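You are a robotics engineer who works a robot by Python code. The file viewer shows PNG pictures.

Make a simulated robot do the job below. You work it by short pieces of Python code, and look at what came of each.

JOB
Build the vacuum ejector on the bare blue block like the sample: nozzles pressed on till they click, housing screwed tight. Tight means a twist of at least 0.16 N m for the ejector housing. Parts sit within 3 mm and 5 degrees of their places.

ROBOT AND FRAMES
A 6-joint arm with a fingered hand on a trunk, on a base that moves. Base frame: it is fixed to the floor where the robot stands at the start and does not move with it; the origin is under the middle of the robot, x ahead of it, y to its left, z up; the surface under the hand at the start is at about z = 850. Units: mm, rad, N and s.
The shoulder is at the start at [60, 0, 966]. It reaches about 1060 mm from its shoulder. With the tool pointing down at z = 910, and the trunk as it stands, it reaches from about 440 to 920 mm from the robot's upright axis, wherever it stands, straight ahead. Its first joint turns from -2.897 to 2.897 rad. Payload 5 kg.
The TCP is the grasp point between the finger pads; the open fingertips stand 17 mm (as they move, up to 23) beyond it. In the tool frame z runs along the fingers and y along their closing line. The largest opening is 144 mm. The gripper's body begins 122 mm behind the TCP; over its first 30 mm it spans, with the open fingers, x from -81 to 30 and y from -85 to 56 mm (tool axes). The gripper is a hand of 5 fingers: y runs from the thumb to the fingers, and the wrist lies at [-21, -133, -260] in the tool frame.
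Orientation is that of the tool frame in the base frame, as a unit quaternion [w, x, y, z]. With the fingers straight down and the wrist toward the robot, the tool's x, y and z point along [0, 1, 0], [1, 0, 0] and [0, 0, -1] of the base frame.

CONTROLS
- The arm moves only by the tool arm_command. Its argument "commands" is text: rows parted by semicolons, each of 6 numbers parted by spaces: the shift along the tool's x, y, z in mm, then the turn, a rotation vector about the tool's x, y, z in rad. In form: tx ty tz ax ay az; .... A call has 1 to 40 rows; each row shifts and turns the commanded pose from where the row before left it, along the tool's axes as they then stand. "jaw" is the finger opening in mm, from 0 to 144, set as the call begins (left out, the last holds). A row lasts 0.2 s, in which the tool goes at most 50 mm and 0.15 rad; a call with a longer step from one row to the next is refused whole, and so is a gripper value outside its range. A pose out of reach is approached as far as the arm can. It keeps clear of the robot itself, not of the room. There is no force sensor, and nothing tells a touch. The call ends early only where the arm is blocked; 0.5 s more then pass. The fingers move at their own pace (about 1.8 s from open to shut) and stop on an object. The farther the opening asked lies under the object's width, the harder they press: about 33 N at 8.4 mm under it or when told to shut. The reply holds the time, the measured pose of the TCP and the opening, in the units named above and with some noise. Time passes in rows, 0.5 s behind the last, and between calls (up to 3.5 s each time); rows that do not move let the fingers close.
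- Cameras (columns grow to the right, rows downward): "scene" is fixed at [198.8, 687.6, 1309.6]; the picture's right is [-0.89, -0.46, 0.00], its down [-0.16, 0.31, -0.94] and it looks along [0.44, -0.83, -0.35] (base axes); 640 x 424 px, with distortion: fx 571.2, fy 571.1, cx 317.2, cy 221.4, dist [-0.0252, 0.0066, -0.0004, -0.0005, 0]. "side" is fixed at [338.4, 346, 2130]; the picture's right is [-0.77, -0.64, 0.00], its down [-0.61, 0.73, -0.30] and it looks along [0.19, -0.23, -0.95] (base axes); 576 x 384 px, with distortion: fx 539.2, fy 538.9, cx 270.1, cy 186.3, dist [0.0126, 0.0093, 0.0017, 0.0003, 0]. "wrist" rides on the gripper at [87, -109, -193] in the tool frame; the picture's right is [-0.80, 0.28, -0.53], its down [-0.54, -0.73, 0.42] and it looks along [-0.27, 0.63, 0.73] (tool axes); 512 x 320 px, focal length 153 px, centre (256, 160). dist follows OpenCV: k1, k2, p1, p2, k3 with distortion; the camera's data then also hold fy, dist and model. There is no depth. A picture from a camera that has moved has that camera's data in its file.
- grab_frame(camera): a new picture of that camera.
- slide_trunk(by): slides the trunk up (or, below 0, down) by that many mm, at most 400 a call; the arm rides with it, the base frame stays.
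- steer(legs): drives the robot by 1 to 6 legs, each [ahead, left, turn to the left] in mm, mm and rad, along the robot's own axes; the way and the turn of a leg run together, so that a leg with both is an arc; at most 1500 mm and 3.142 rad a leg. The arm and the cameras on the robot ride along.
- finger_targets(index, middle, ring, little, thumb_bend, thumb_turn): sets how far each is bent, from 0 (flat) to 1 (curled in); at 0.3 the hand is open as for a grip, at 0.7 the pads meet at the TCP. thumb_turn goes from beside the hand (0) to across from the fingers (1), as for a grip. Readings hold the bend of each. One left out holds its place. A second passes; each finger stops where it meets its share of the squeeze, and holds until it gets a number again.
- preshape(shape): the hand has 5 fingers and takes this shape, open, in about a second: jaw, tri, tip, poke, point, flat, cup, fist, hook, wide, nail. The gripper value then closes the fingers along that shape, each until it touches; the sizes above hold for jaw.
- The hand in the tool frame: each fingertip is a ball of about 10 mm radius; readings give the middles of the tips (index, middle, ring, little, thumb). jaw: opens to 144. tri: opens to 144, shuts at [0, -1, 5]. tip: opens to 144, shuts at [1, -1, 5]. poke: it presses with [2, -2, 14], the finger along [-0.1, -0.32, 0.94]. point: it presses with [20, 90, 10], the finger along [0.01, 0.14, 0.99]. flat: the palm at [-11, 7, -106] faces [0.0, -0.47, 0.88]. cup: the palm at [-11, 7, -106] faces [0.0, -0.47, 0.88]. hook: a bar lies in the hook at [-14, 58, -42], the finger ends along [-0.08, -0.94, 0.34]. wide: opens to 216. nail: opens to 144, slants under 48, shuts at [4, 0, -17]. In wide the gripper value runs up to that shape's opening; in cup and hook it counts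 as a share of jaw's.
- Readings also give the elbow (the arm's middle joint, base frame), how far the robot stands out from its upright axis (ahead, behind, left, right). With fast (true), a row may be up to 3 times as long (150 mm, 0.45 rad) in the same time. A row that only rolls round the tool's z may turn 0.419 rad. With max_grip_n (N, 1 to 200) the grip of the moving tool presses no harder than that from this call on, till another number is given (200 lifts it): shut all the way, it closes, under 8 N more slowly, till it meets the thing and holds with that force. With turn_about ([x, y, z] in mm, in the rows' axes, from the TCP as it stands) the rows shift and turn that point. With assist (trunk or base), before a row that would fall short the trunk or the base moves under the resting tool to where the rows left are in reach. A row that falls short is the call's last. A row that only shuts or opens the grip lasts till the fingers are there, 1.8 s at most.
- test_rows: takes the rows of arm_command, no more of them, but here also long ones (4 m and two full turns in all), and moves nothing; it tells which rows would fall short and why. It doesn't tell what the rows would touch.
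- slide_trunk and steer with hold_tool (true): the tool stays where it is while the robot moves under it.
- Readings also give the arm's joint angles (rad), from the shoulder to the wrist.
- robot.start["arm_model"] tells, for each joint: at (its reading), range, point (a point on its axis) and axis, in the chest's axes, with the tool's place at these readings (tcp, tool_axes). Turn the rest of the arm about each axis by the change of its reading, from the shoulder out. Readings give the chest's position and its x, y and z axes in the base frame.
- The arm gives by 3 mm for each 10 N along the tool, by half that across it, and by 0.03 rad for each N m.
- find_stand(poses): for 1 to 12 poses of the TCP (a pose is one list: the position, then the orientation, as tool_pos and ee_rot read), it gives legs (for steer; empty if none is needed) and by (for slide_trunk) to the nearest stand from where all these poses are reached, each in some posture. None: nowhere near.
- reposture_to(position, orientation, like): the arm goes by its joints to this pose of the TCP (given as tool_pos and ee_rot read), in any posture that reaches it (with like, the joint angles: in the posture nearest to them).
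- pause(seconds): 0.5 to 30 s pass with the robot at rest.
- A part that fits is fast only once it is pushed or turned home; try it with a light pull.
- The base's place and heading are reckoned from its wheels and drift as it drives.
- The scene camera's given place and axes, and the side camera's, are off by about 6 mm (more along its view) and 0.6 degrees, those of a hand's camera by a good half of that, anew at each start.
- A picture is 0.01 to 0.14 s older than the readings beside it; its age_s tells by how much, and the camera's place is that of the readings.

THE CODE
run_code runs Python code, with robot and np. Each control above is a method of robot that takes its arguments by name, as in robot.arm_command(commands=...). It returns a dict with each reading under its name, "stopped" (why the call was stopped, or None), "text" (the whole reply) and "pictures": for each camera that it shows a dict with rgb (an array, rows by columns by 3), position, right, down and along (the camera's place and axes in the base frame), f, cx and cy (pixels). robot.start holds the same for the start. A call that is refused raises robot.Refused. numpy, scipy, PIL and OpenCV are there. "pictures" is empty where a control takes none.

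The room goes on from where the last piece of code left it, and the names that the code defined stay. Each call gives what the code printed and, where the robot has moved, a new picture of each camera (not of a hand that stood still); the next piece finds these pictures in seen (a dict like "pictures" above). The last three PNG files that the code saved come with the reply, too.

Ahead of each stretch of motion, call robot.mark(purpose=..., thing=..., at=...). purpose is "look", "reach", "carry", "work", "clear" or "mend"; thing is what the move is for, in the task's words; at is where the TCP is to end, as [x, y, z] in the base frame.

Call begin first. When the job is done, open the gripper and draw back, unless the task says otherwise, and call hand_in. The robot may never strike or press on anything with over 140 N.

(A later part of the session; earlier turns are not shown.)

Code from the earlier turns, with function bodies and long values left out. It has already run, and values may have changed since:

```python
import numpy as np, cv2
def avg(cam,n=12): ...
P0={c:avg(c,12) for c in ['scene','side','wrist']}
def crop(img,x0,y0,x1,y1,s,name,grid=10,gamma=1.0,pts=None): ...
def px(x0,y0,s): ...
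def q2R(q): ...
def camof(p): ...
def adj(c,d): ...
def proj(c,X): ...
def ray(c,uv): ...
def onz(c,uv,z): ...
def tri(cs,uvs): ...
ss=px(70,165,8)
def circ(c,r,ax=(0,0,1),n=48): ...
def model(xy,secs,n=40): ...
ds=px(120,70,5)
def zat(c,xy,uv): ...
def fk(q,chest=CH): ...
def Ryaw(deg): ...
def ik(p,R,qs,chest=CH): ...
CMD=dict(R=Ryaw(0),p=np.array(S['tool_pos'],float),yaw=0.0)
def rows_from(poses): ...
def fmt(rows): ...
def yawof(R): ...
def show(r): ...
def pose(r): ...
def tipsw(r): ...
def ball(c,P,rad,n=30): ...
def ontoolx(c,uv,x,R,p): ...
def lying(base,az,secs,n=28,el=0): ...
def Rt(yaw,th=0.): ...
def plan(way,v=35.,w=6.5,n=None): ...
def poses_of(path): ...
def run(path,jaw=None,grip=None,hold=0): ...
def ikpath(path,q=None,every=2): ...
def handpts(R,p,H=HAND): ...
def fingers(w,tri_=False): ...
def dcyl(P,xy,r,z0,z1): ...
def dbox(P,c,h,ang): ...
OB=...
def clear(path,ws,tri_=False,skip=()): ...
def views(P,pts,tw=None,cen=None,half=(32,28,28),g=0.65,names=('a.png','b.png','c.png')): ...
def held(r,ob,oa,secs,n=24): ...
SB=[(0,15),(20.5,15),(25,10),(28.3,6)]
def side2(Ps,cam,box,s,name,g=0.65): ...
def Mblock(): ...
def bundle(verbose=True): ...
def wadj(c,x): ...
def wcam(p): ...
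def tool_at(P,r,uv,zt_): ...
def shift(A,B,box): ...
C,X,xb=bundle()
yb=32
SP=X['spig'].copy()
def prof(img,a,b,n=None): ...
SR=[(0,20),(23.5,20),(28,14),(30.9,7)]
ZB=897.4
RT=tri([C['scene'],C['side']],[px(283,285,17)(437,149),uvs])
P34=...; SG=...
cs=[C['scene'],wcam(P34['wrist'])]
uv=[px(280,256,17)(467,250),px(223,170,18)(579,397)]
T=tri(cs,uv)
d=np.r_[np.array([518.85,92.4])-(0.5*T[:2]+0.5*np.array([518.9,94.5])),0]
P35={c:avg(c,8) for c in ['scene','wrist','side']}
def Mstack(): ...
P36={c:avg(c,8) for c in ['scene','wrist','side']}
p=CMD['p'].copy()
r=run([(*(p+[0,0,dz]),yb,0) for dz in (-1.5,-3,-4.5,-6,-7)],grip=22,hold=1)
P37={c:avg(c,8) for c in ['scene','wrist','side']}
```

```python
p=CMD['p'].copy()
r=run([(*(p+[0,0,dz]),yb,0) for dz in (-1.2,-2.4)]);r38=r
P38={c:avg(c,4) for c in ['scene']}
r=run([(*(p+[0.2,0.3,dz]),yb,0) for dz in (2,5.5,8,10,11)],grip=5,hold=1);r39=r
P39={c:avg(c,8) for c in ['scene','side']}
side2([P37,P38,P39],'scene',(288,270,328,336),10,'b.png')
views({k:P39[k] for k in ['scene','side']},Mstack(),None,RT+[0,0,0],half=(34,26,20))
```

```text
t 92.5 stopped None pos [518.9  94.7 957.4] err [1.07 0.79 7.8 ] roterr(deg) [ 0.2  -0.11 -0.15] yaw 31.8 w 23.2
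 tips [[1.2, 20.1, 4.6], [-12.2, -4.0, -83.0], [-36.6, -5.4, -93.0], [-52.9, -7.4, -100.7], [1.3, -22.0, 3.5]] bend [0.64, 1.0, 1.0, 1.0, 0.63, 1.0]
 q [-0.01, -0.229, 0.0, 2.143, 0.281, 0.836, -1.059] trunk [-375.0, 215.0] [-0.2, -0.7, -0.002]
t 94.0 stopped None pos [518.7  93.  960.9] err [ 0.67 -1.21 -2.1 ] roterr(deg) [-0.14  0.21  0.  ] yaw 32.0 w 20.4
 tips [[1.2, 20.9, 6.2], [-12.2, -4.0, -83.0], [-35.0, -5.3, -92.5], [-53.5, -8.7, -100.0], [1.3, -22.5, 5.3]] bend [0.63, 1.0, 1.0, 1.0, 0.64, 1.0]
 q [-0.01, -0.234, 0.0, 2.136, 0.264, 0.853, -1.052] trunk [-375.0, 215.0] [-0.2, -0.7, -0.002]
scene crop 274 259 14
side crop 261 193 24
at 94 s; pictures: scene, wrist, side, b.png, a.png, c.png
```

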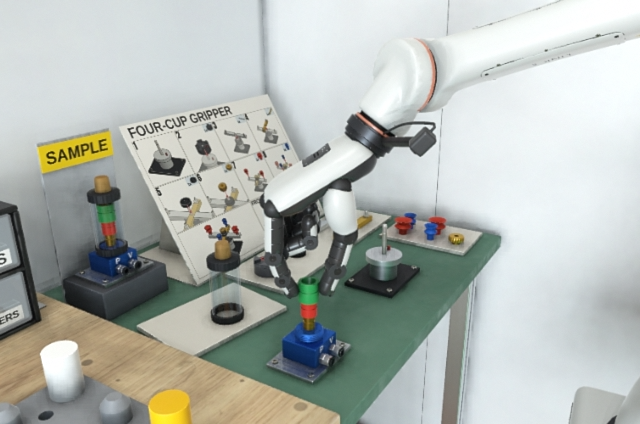

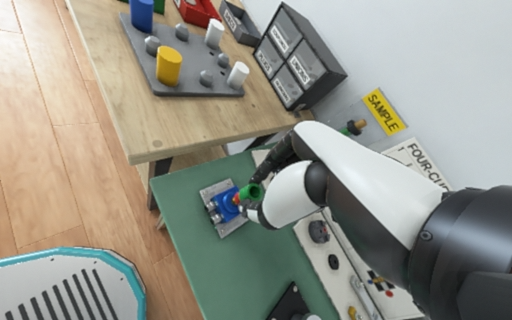

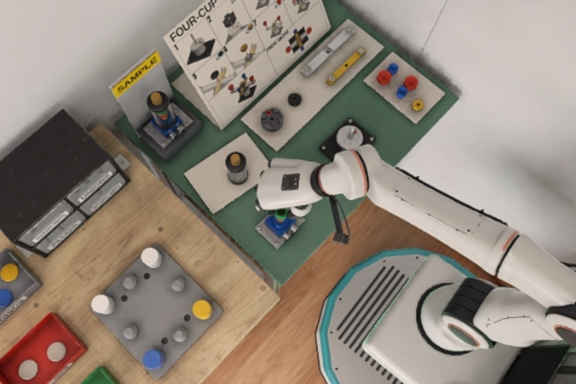

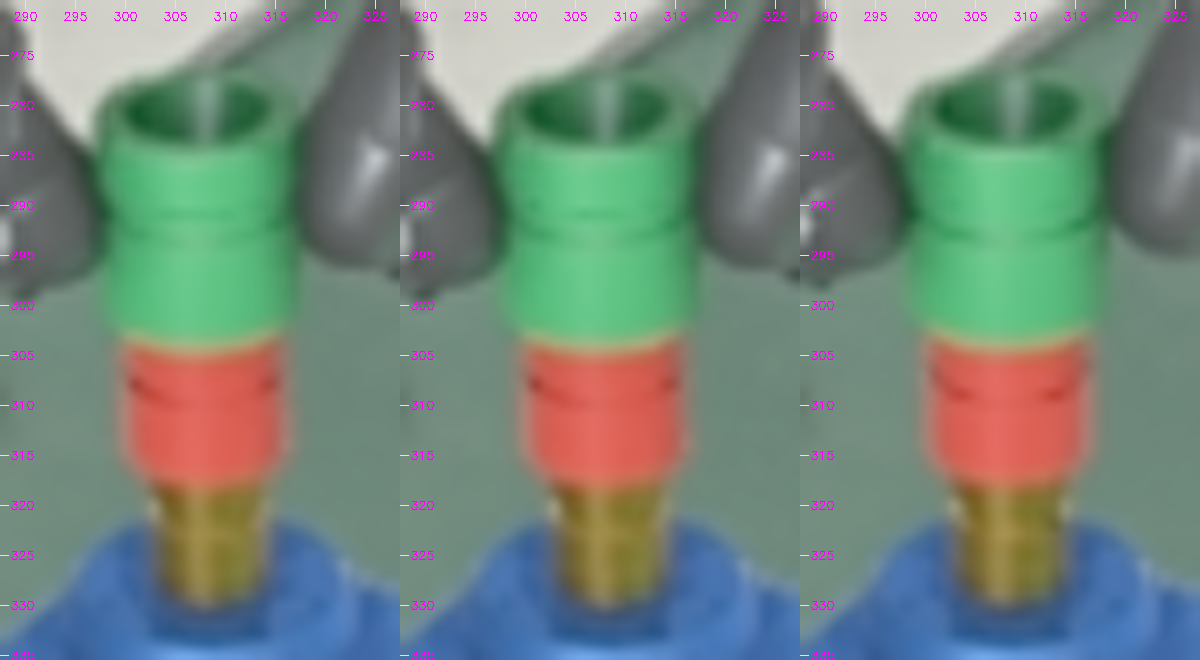

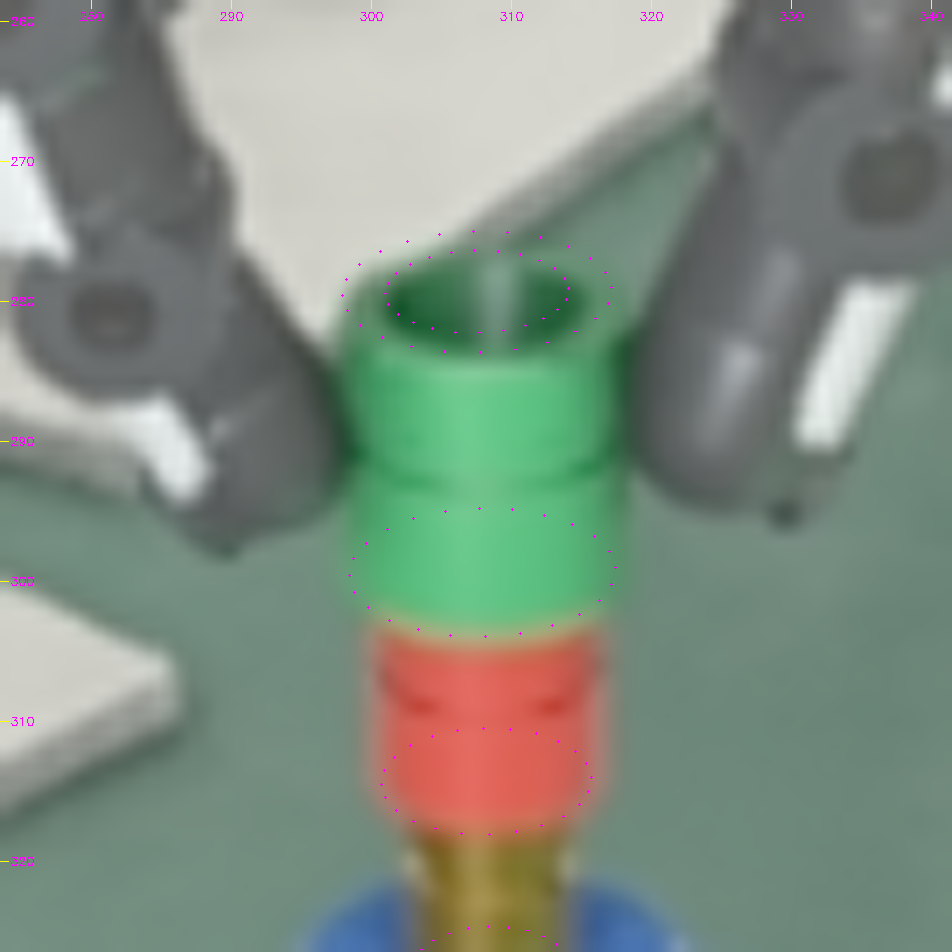

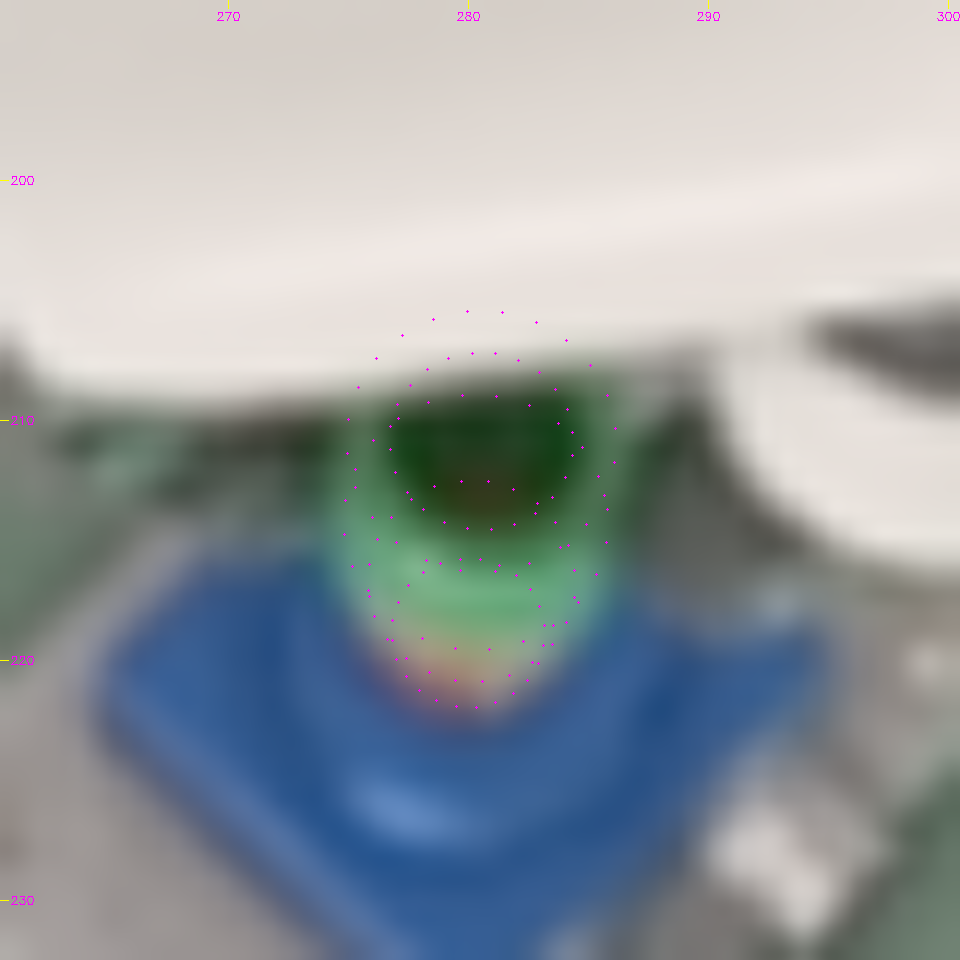

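```python
OB['stack']=lambda P:dcyl(P,SP,13,897,970)
HS=X['sil2'].copy();yh=60
hov=np.r_[HS[:2],985]
p=CMD['p'].copy()
pre=[(*(p+[0,0,-1.5]),yb,0),(*(p+[0,0,-1.5]),yb,0)]
sv=dict(CMD);CMD['p']=p+[0,0,-1.5]
path=plan([(p[0]+3,p[1]-1,998,yb+1,0),(590,80,1018,45,0),(665,66,1014,58,0),(*(hov+[-0.5,1.0,0]),yh,0)],v=30,w=6.5);CMD.update(sv)
path=np.vstack([pre,path]);print(len(path))
clear(path,np.minimum(30+np.arange(len(path))*12,66))
clear([(*HS[:2],957,yh,0)],66)
t=robot.test_rows(commands=fmt(rows_from(poses_of(path))))['text'];print(t)
if t.startswith('every'):
    robot.mark(purpose='reach',thing='ejector housing',at=[HS[0],HS[1],957])
    r=run(path,jaw=66,grip=20,hold=1);r40=r
    P40={c:avg(c,12) for c in ['scene','wrist','side']}
    SH=[(0,48),(10.5,48),(88.5,48),(100.5,48),(124.3,19)]
    Mh=model(HS,[(857.6+z,d) for z,d in SH],40)
    tw=tipsw(r);print(tw[[0,4]])
    views({k:P40[k] for k in ('scene','wrist')},Mh,tw[[0,4]],HS+[0,0,-30],half=(44,40,22))
    crop(P40['scene']['rgb'],278,268,338,348,13,'c.png',gamma=0.7,pts=proj(C['scene'],Mstack()))
```

```text
12
{'housing': (19.5, 11, (0, -43, 4)), 'stack': (2.3, 0, (4, 25, 5))}
{'housing': (9.0, 0, (0, -43, 4))}
every row is in reach
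fingertips at the last pose, as now bent (base frame): [[687.0, 83.0, 979.0], [685.0, 55.0, 1068.0], [704.0, 42.0, 1077.0], [719.0, 31.0, 1085.0], [664.0, 45.0, 980.0]]
t 96.9 stopped None pos [677.   64.6 983.1] err [ 0.74 -0.93 -1.9 ] roterr(deg) [ 0.22 -0.06 -0.02] yaw 60.0 w 65.7
 tips [[-0.2, 42.9, 4.8], [-12.6, -4.8, -67.1], [-35.4, -10.1, -78.6], [-51.7, -11.2, -88.5], [0.1, -44.7, 3.6]] bend [0.52, 0.93, 0.95, 0.96, 0.51, 1.0]
 q [0.11, 0.356, 0.0, 1.403, 0.25, 1.386, -1.744] trunk [-375.0, 215.0] [-0.2, -0.7, -0.002]
[[698.64 101.66 978.47]
 [654.56  25.96 979.33]]
scene crop 179 217 10
wrist crop 202 156 12
at 97 s; pictures: scene, wrist, side, a.png, b.png, c.png
```

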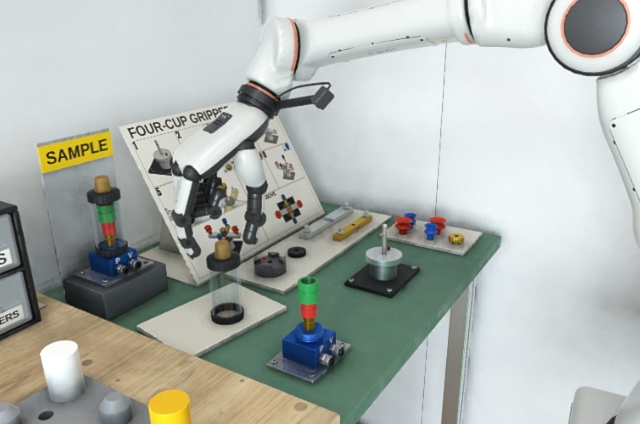

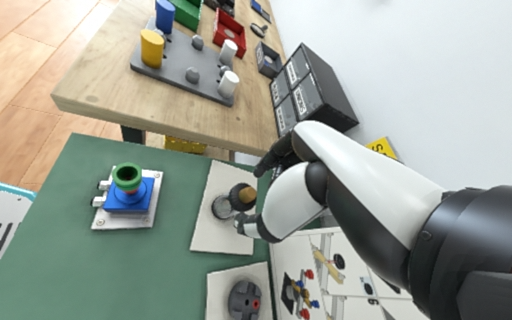

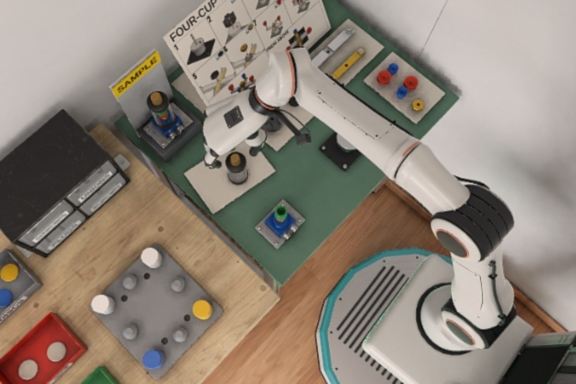

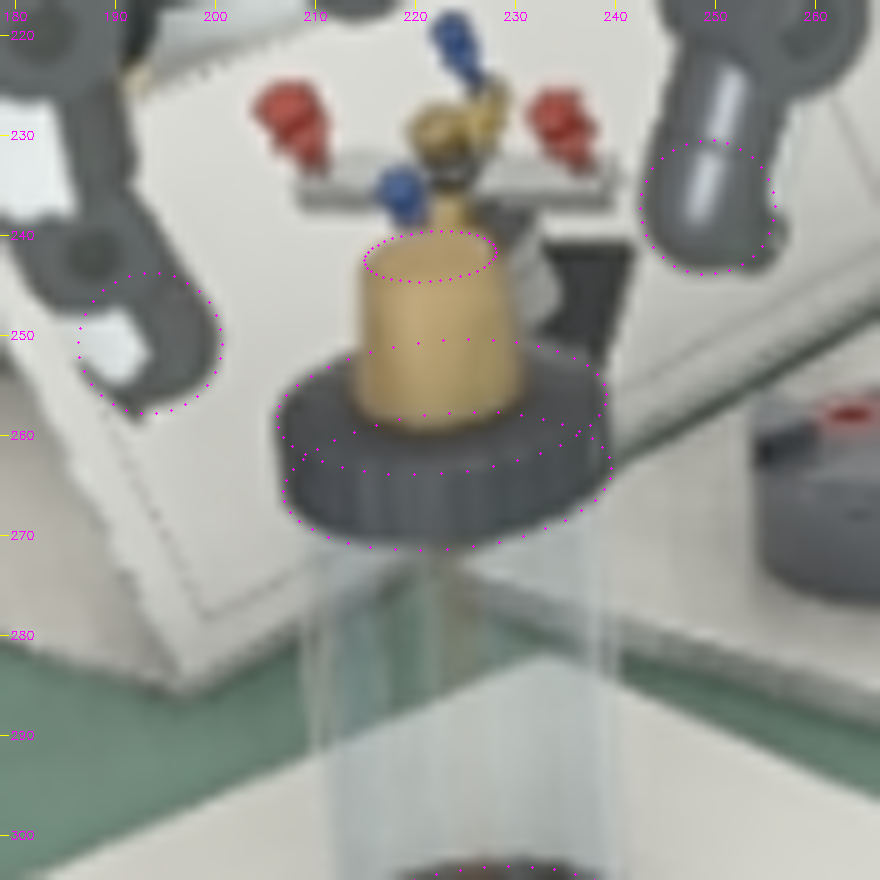

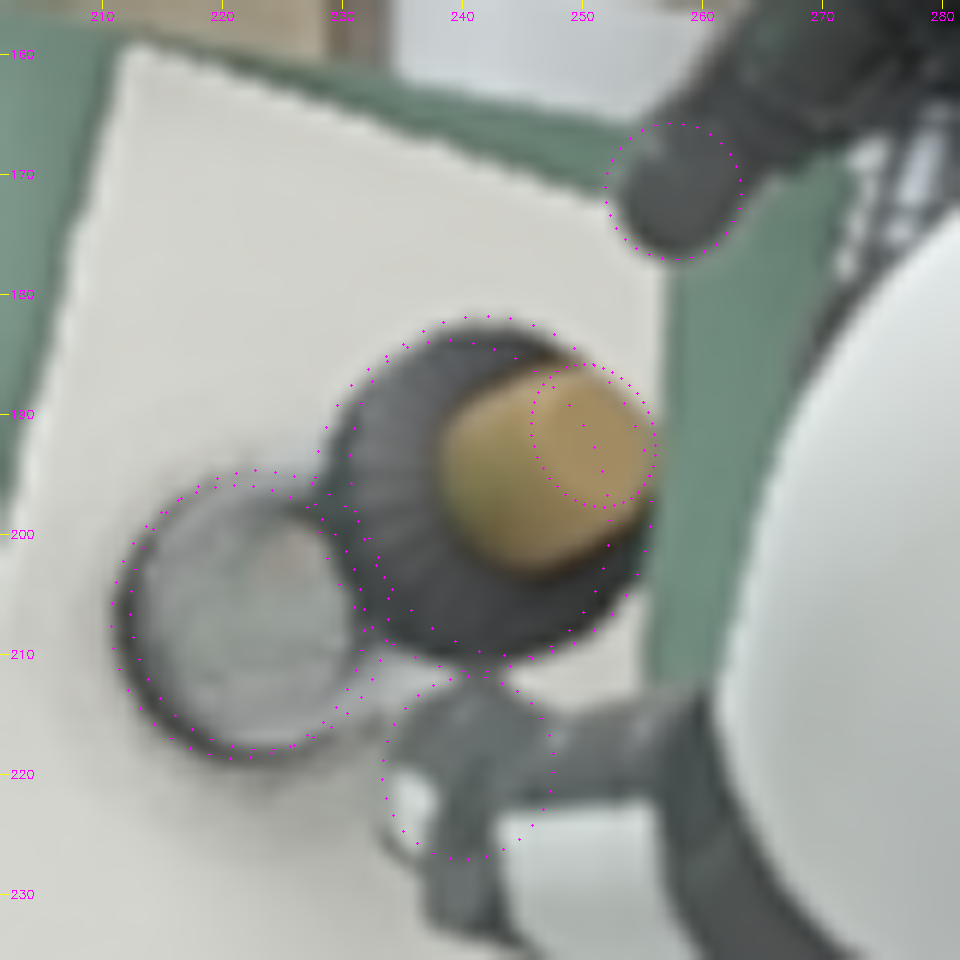

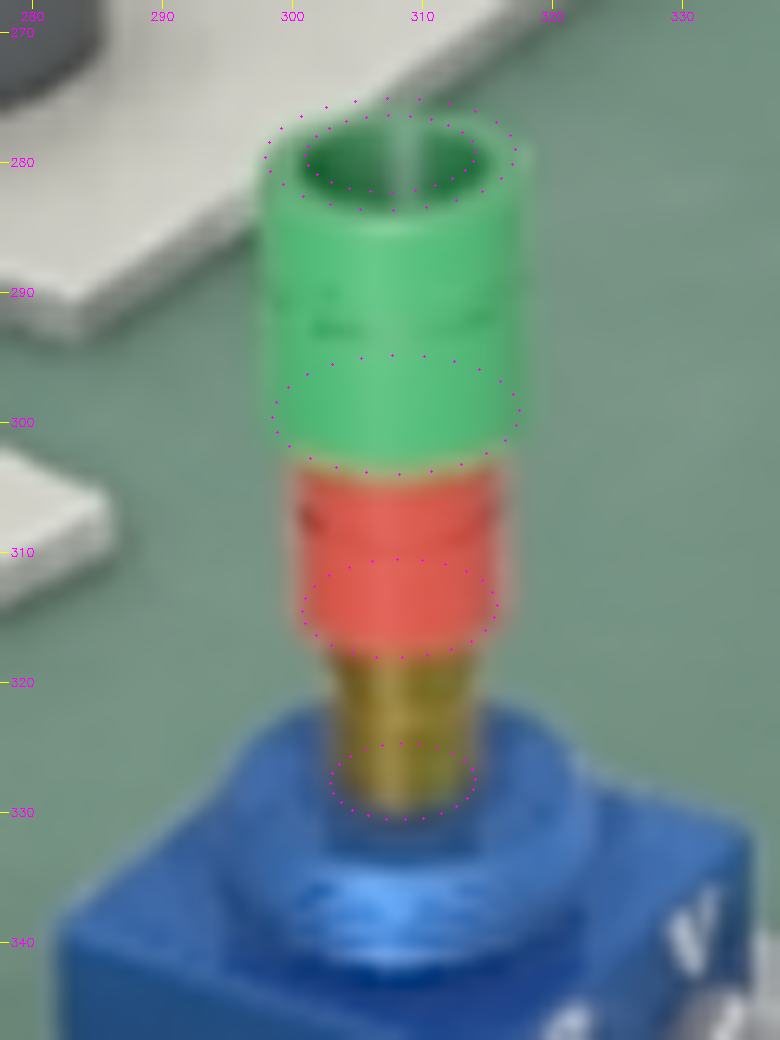

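```python
from scipy.optimize import brentq
Xs=tri([C['scene'],C['side']],[ss(250,100),ds(178,133)]);Xp=tri([C['scene'],C['side']],[ss(283,965),ds(220,392)]);print('sample top',Xs,'plate',Xp,Xs[2]-Xp[2])
def front_v(xy,z,rad): 
    m=proj(C['scene'],circ([xy[0],xy[1],z],rad,n=180));return m[m[:,1].argmax()]
def edge(img,u,v0,v1,fn):
    q,v=prof(img,(u,v0),(u,v1),(v1-v0)*10+1);s=fn(v);m=(s[:5].mean()+s[-5:].mean())/2;i=np.where(np.diff(np.sign(s-m)))[0];return q[i[len(i)//2],1]
for nm,xy,pz,img,u1,r1_,u2,r2_ in (('sample',Xs,Xp[2],P0['scene']['rgb'],106,(218,227),108,(231,239)),('mine',SP,856.2,P40['scene']['rgb'],308,(300,308),308,(314,322))):
    vg=edge(img,u1,*r1_,lambda v:v[:,0]-v[:,1]);vr=edge(img,u2,*r2_,lambda v:(v[:,0]-v[:,1])/(v[:,0]+v[:,1]))
    zg=brentq(lambda z:front_v(xy,z,13)[1]-vg,880,1100);zr=brentq(lambda z:front_v(xy,z,10)[1]-vr,880,1100)
    print(nm,vg,vr,'green foot',zg-pz,'red foot',zr-pz)
cw=wcam(P40['wrist'])
crop(P40['wrist']['rgb'],88,150,168,235,11,'a.png',gamma=0.7,pts=proj(cw,Mstack()))
crop(P40['side']['rgb'],265,198,297,230,28,'b.png',gamma=0.7,pts=proj(C['side'],Mstack()))
```

```text
sample top [ 882.52   85.69 1060.14] plate [849.48 137.22 905.59] 154.54891842864015
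sample 222.4 234.8 green foot 84.89665250912117 red foot 62.79214027923274
mine 304.2 318.0 green foot 84.15182273901746 red foot 61.8843719317382
at 97 s; pictures: a.png, b.png
```

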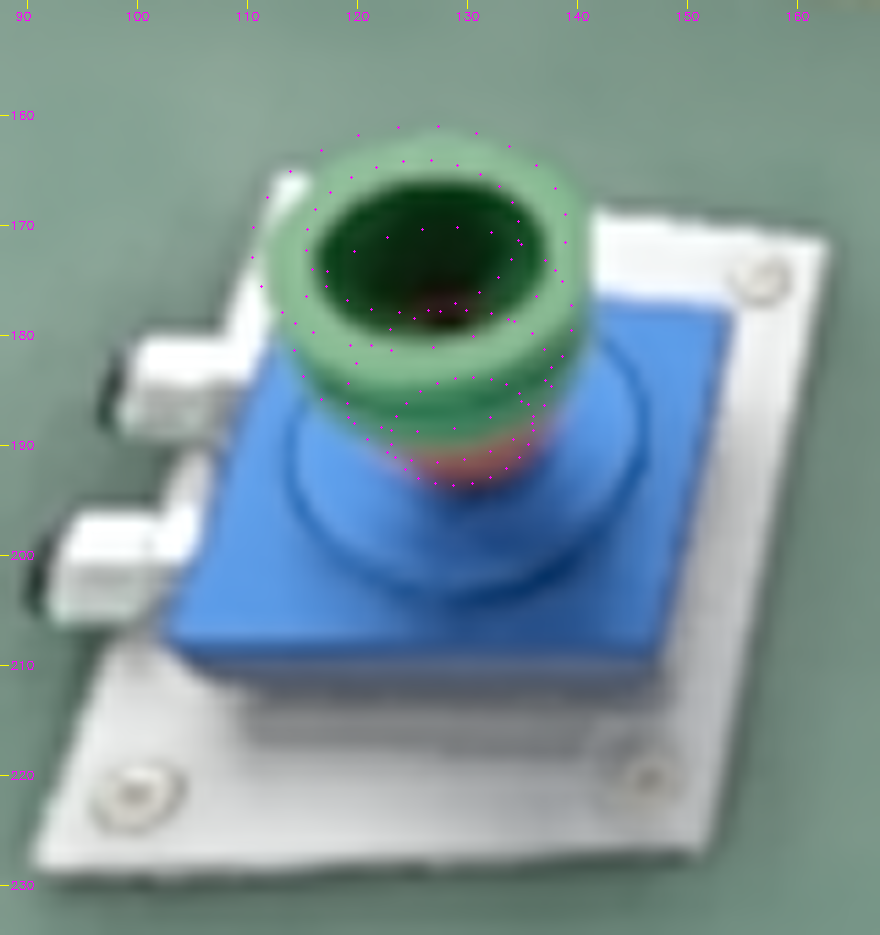

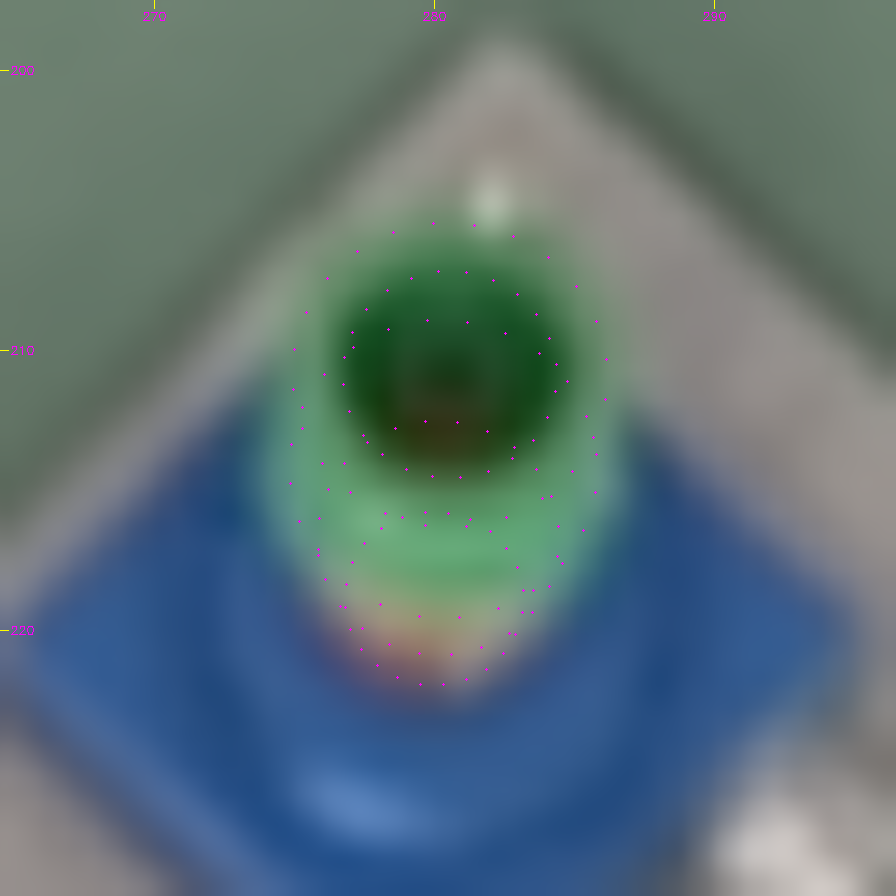

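```python
p=CMD['p'].copy()
r=run(plan([(p[0]-0.2,p[1]-0.2,957.2,yh,0)],n=4),hold=1);r41=r
P41={c:avg(c,4) for c in ['scene','wrist']}
tw=tipsw(r);print(tw[[0,4]])
views(P41,Mh,tw[[0,4]],HS+[0,0,-30],half=(40,36,22))
```

```text
t 98.2 stopped None pos [678.   63.2 955.6] err [ 1.94 -2.13 -1.6 ] roterr(deg) [ 0.22 -0.06 -0.02] yaw 60.0 w 65.7
 tips [[-0.2, 42.9, 4.8], [-12.6, -4.8, -67.1], [-35.4, -10.1, -78.6], [-51.7, -11.2, -88.5], [0.1, -44.7, 3.6]] bend [0.52, 0.93, 0.95, 0.96, 0.51, 1.0]
 q [0.11, 0.368, 0.0, 1.454, 0.29, 1.323, -1.765] trunk [-375.0, 215.0] [-0.2, -0.7, -0.002]
[[699.64 100.26 950.97]
 [655.56  24.56 951.83]]
scene crop 183 221 12
wrist crop 214 156 13
at 98 s; pictures: scene, wrist, side, a.png, b.png
```

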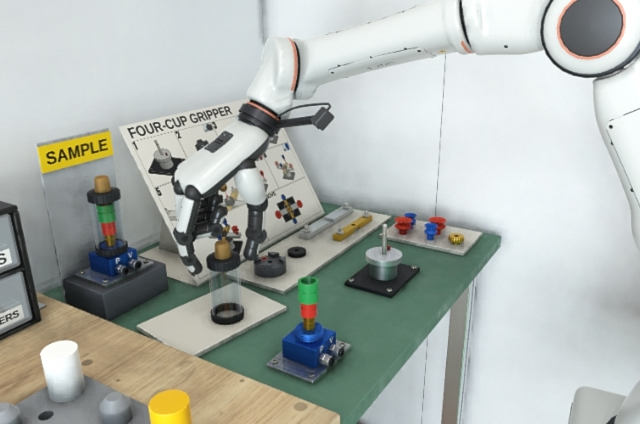

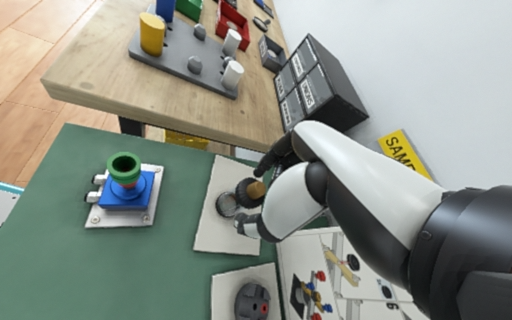

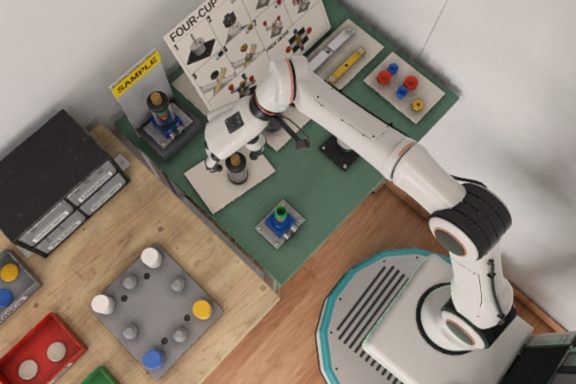

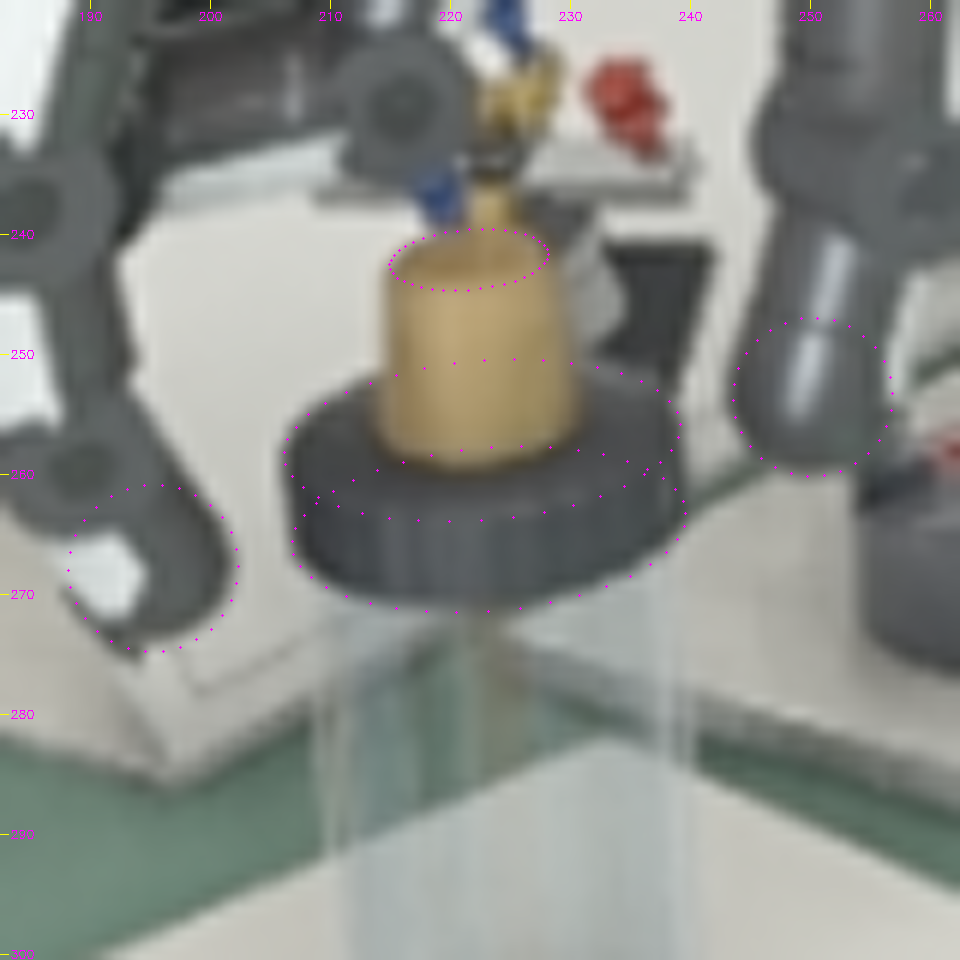

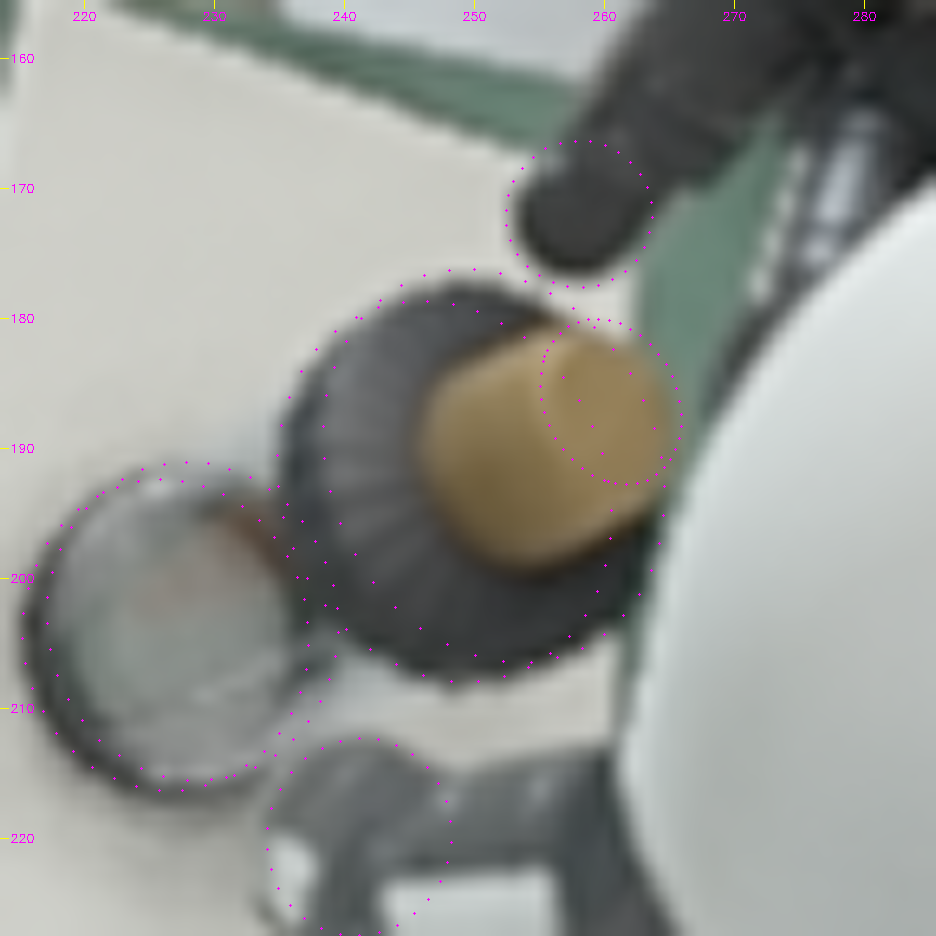

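```python
d=Ryaw(yh)@np.array([1.4,0.3,-0.8])
r=run([(*(CMD['p']+d),yh,0)],jaw=0,grip=7.5,hold=8);r42=r
P42={c:avg(c,6) for c in ['scene','wrist']}
tw=tipsw(r);print(tw[[0,4]])
views(P42,Mh,tw[[0,4]],HS+[0,0,-50],half=(54,36,22))
```

```text
t 100.4 stopped None pos [676.9  65.1 957.9] err [ 1.9  -1.19 -0.1 ] roterr(deg) [ 0.03  0.11 -0.13] yaw 59.9 w 44.5
 tips [[-0.2, 31.9, 5.2], [-11.5, -5.4, -79.5], [-35.0, -8.7, -89.1], [-50.8, -8.7, -98.4], [0.7, -33.5, 3.4]] bend [0.57, 0.99, 1.0, 1.0, 0.58, 1.0]
 q [0.108, 0.363, 0.0, 1.459, 0.288, 1.323, -1.761] trunk [-375.0, 215.0] [-0.2, -0.7, -0.002]
[[693.07  92.59 952.68]
 [659.47  36.48 954.52]]
scene crop 170 219 8
wrist crop 209 160 13
at 100 s; pictures: scene, wrist, side, a.png, b.png
```

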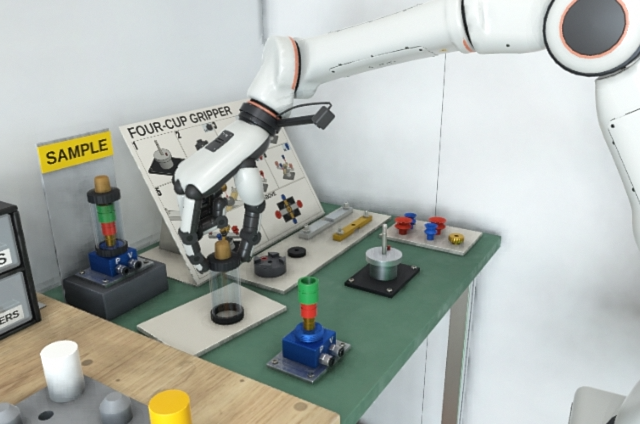

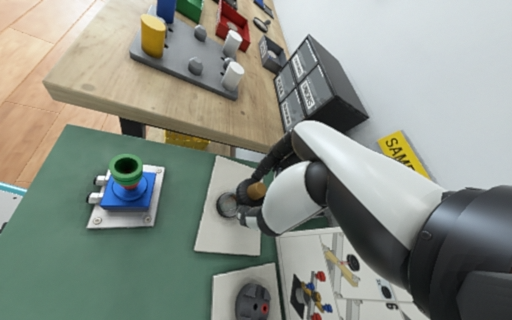

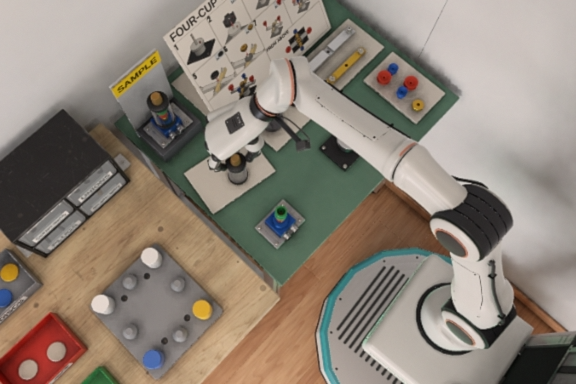

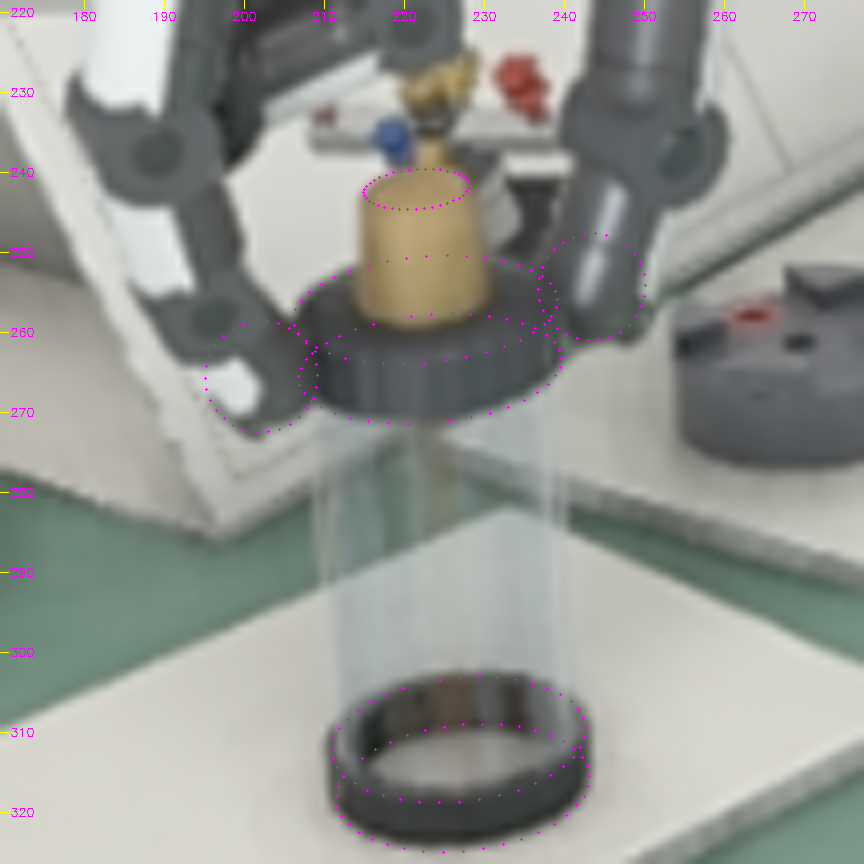

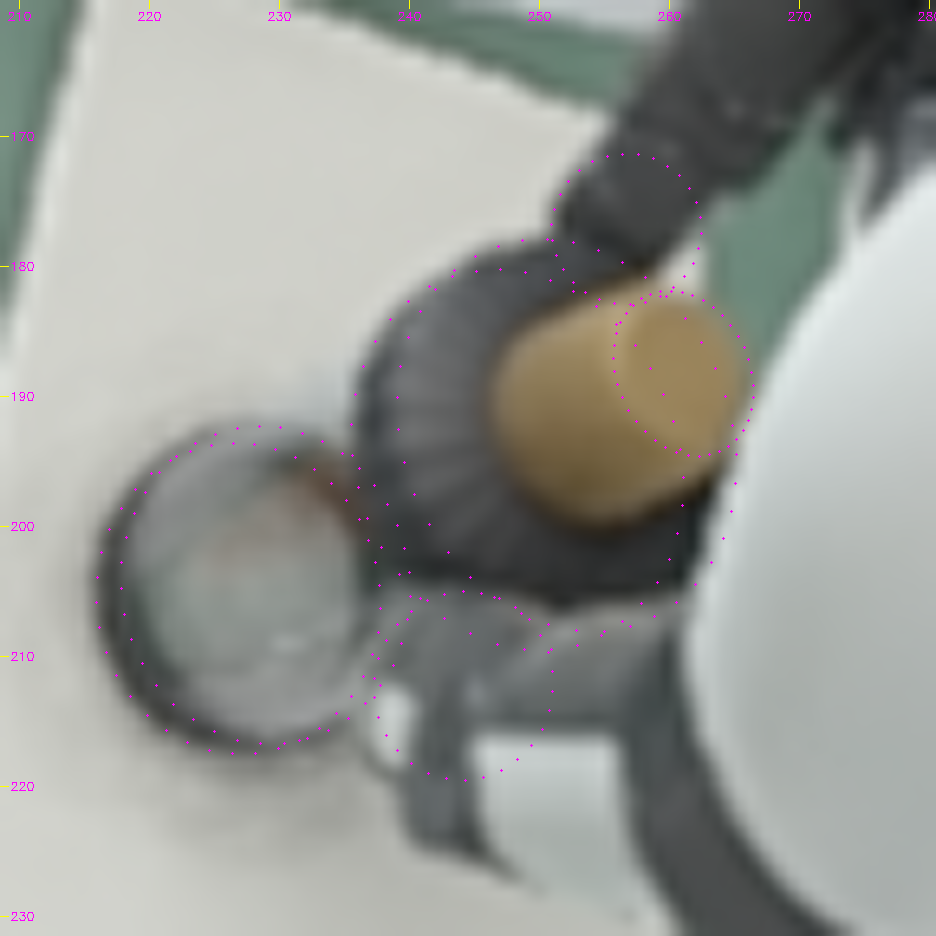

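```python
R,p=pose(r42);ob=np.array([0.3,-0.7,957.7-857.7]);oa=np.array([0,0,-1.])
robot.mark(purpose='carry',thing='ejector housing',at=[519,93.5,998])
p=CMD['p'].copy()
r=run([(*(p+[0,0,dz]),yh,0) for dz in (3,10,18)],grip=9,hold=1);r43=r
P43={c:avg(c,6) for c in ['scene','wrist']}
views(P43,held(r,ob,oa,SH,40),None,HS+[0,0,-38],half=(54,36,22))
```

```text
t 101.5 stopped None pos [675.9  64.7 976.3] err [ 0.9  -1.59  0.3 ] roterr(deg) [ 0.03  0.11 -0.13] yaw 59.9 w 44.6
 tips [[-0.2, 31.9, 5.2], [-11.7, -3.1, -83.3], [-34.2, -6.1, -93.8], [-53.2, -8.2, -98.6], [0.7, -33.5, 3.4]] bend [0.57, 1.0, 1.0, 1.0, 0.58, 1.0]
 q [0.108, 0.358, 0.0, 1.421, 0.262, 1.365, -1.747] trunk [-375.0, 215.0] [-0.2, -0.7, -0.002]
scene crop 169 212 8
wrist crop 207 161 13
at 101 s; pictures: scene, wrist, side, a.png, b.png
```

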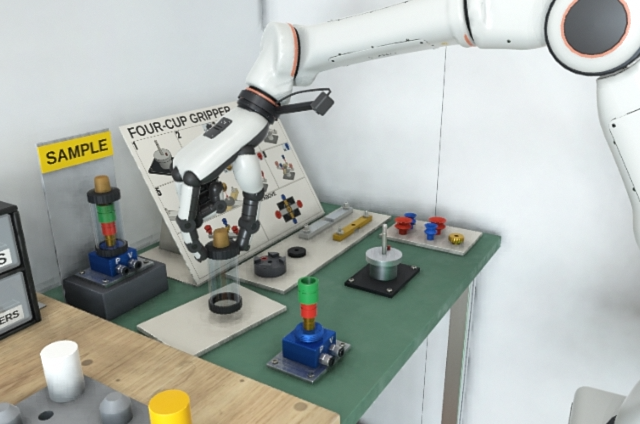

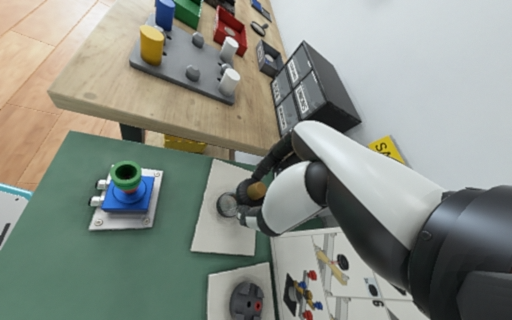

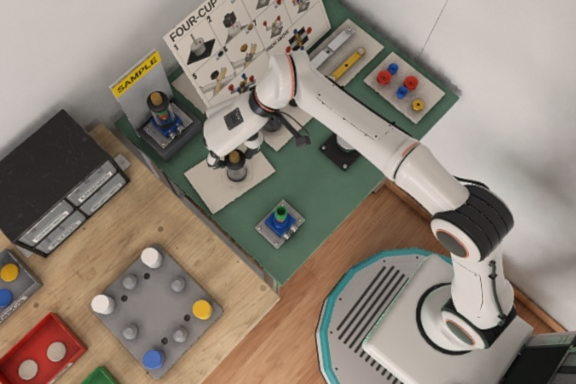

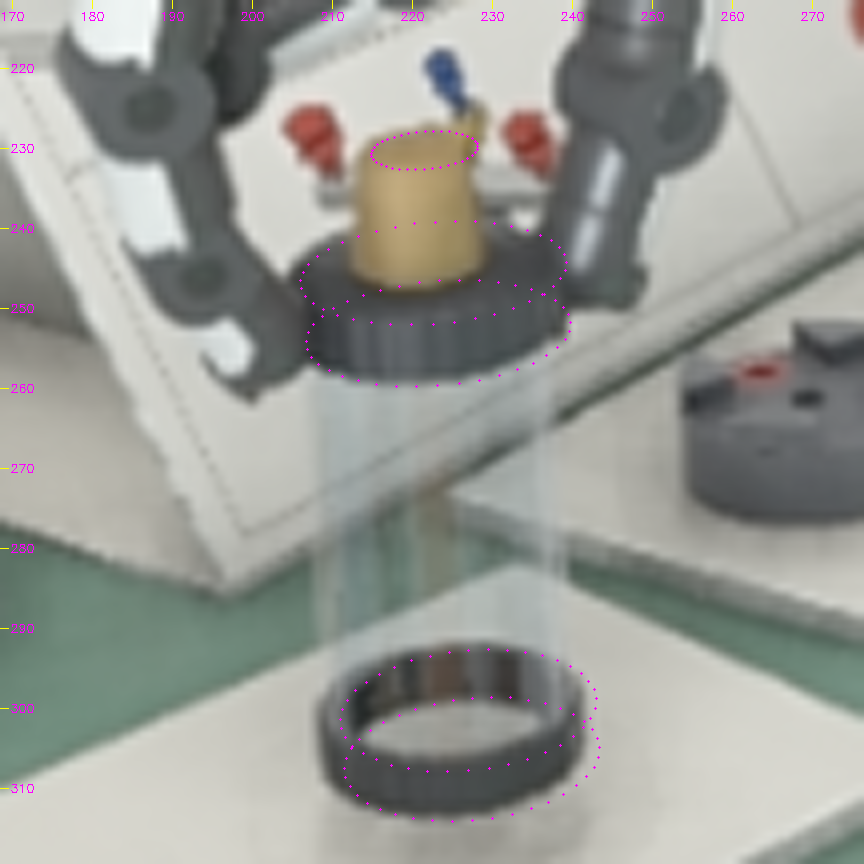

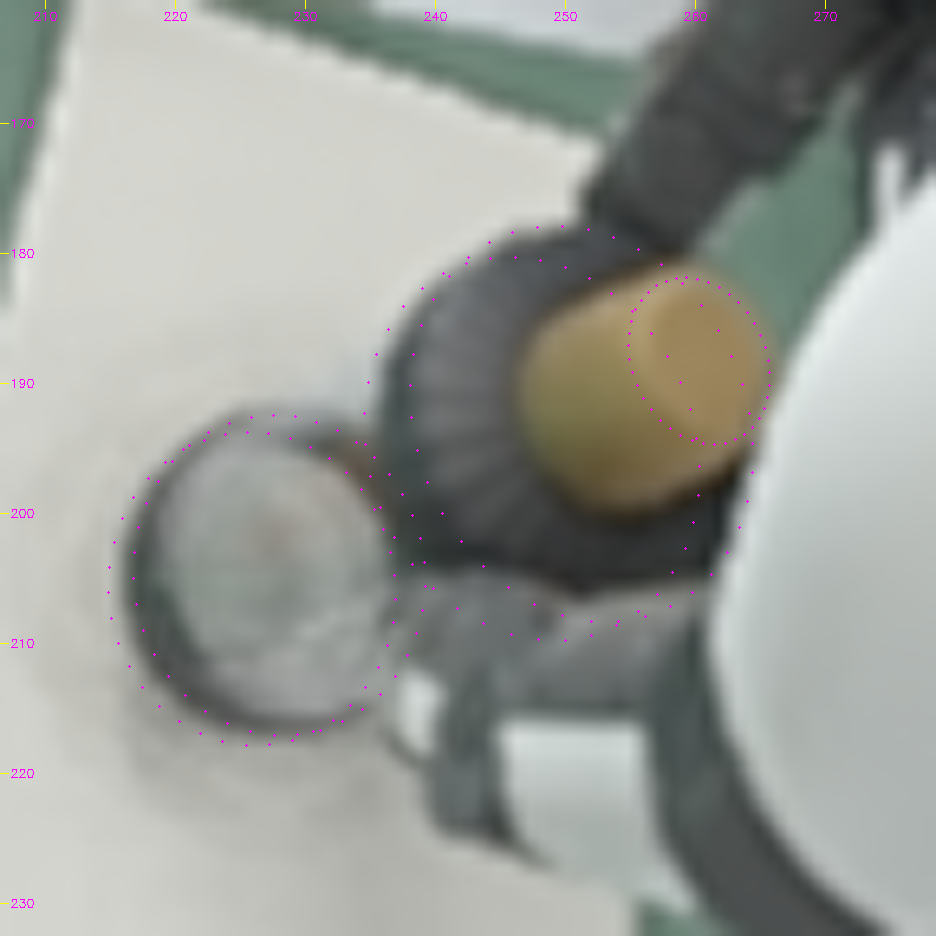

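```python
del OB['housing']
ob=np.array([-1.0,0.3,100.]);y0=108
tg=np.r_[SP[:2],981]-Ryaw(y0)@ob;print(tg)
p=CMD['p']
path=plan([(p[0]-12,p[1]+2,1030,64,0),(610,78,1088,80,0),(535,91,1096,104,0),(*(tg+[-0.8,1.0,0]),y0,0)],v=22,w=5.5);print(len(path))
clear(path,45)
print([round(OB['stack'](pp+R@ob),1) for R,pp in poses_of(path)])
t=robot.test_rows(commands=fmt(rows_from(poses_of(path))))['text'];print(t)
if t.startswith('every'):
    r=run(path,hold=2);r44=r
    P44={c:avg(c,8) for c in ['scene','wrist','side']}
    MM=np.concatenate([held(r,ob,oa,SH,40),model(SP,[(969.5,26)])])
    views({k:P44[k] for k in ('scene','wrist')},MM,None,np.r_[SP[:2],1030],half=(66,46,22))
    R,p=pose(r);print(p+R@ob,SP)
```

```text
[ 517.93   92.83 1081.  ]
14
{}
[np.float64(147.1), np.float64(144.0), np.float64(138.5), np.float64(131.3), np.float64(119.0), np.float64(103.1), np.float64(87.7), np.float64(73.1), np.float64(58.2), np.float64(43.9), np.float64(32.0), np.float64(25.9), np.float64(15.4), np.float64(11.0)]
every row is in reach
fingertips at the last pose, as now bent (base frame): [[508.0, 123.0, 1076.0], [530.0, 94.0, 1165.0], [553.0, 98.0, 1174.0], [571.0, 102.0, 1181.0], [528.0, 61.0, 1077.0]]
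t 104.7 stopped None pos [ 517.4   93.1 1081.3] err [ 0.27 -0.73  0.3 ] roterr(deg) [ 0.1   0.13 -0.28] yaw 107.7 w 45.9
 tips [[-0.2, 31.9, 5.2], [-11.7, -3.1, -83.3], [-34.2, -6.1, -93.8], [-53.2, -8.2, -98.6], [-0.5, -32.8, 4.1]] bend [0.57, 1.0, 1.0, 1.0, 0.57, 1.0]
 q [0.054, 0.201, 0.0, 1.374, -0.185, 2.234, -2.665] trunk [-375.0, 215.0] [-0.2, -0.7, -0.002]
scene crop 241 170 7
wrist crop 192 153 10
[518.03  93.86 981.3 ] [518.79  93.42 904.85]
at 105 s; pictures: scene, wrist, side, a.png, b.png
```

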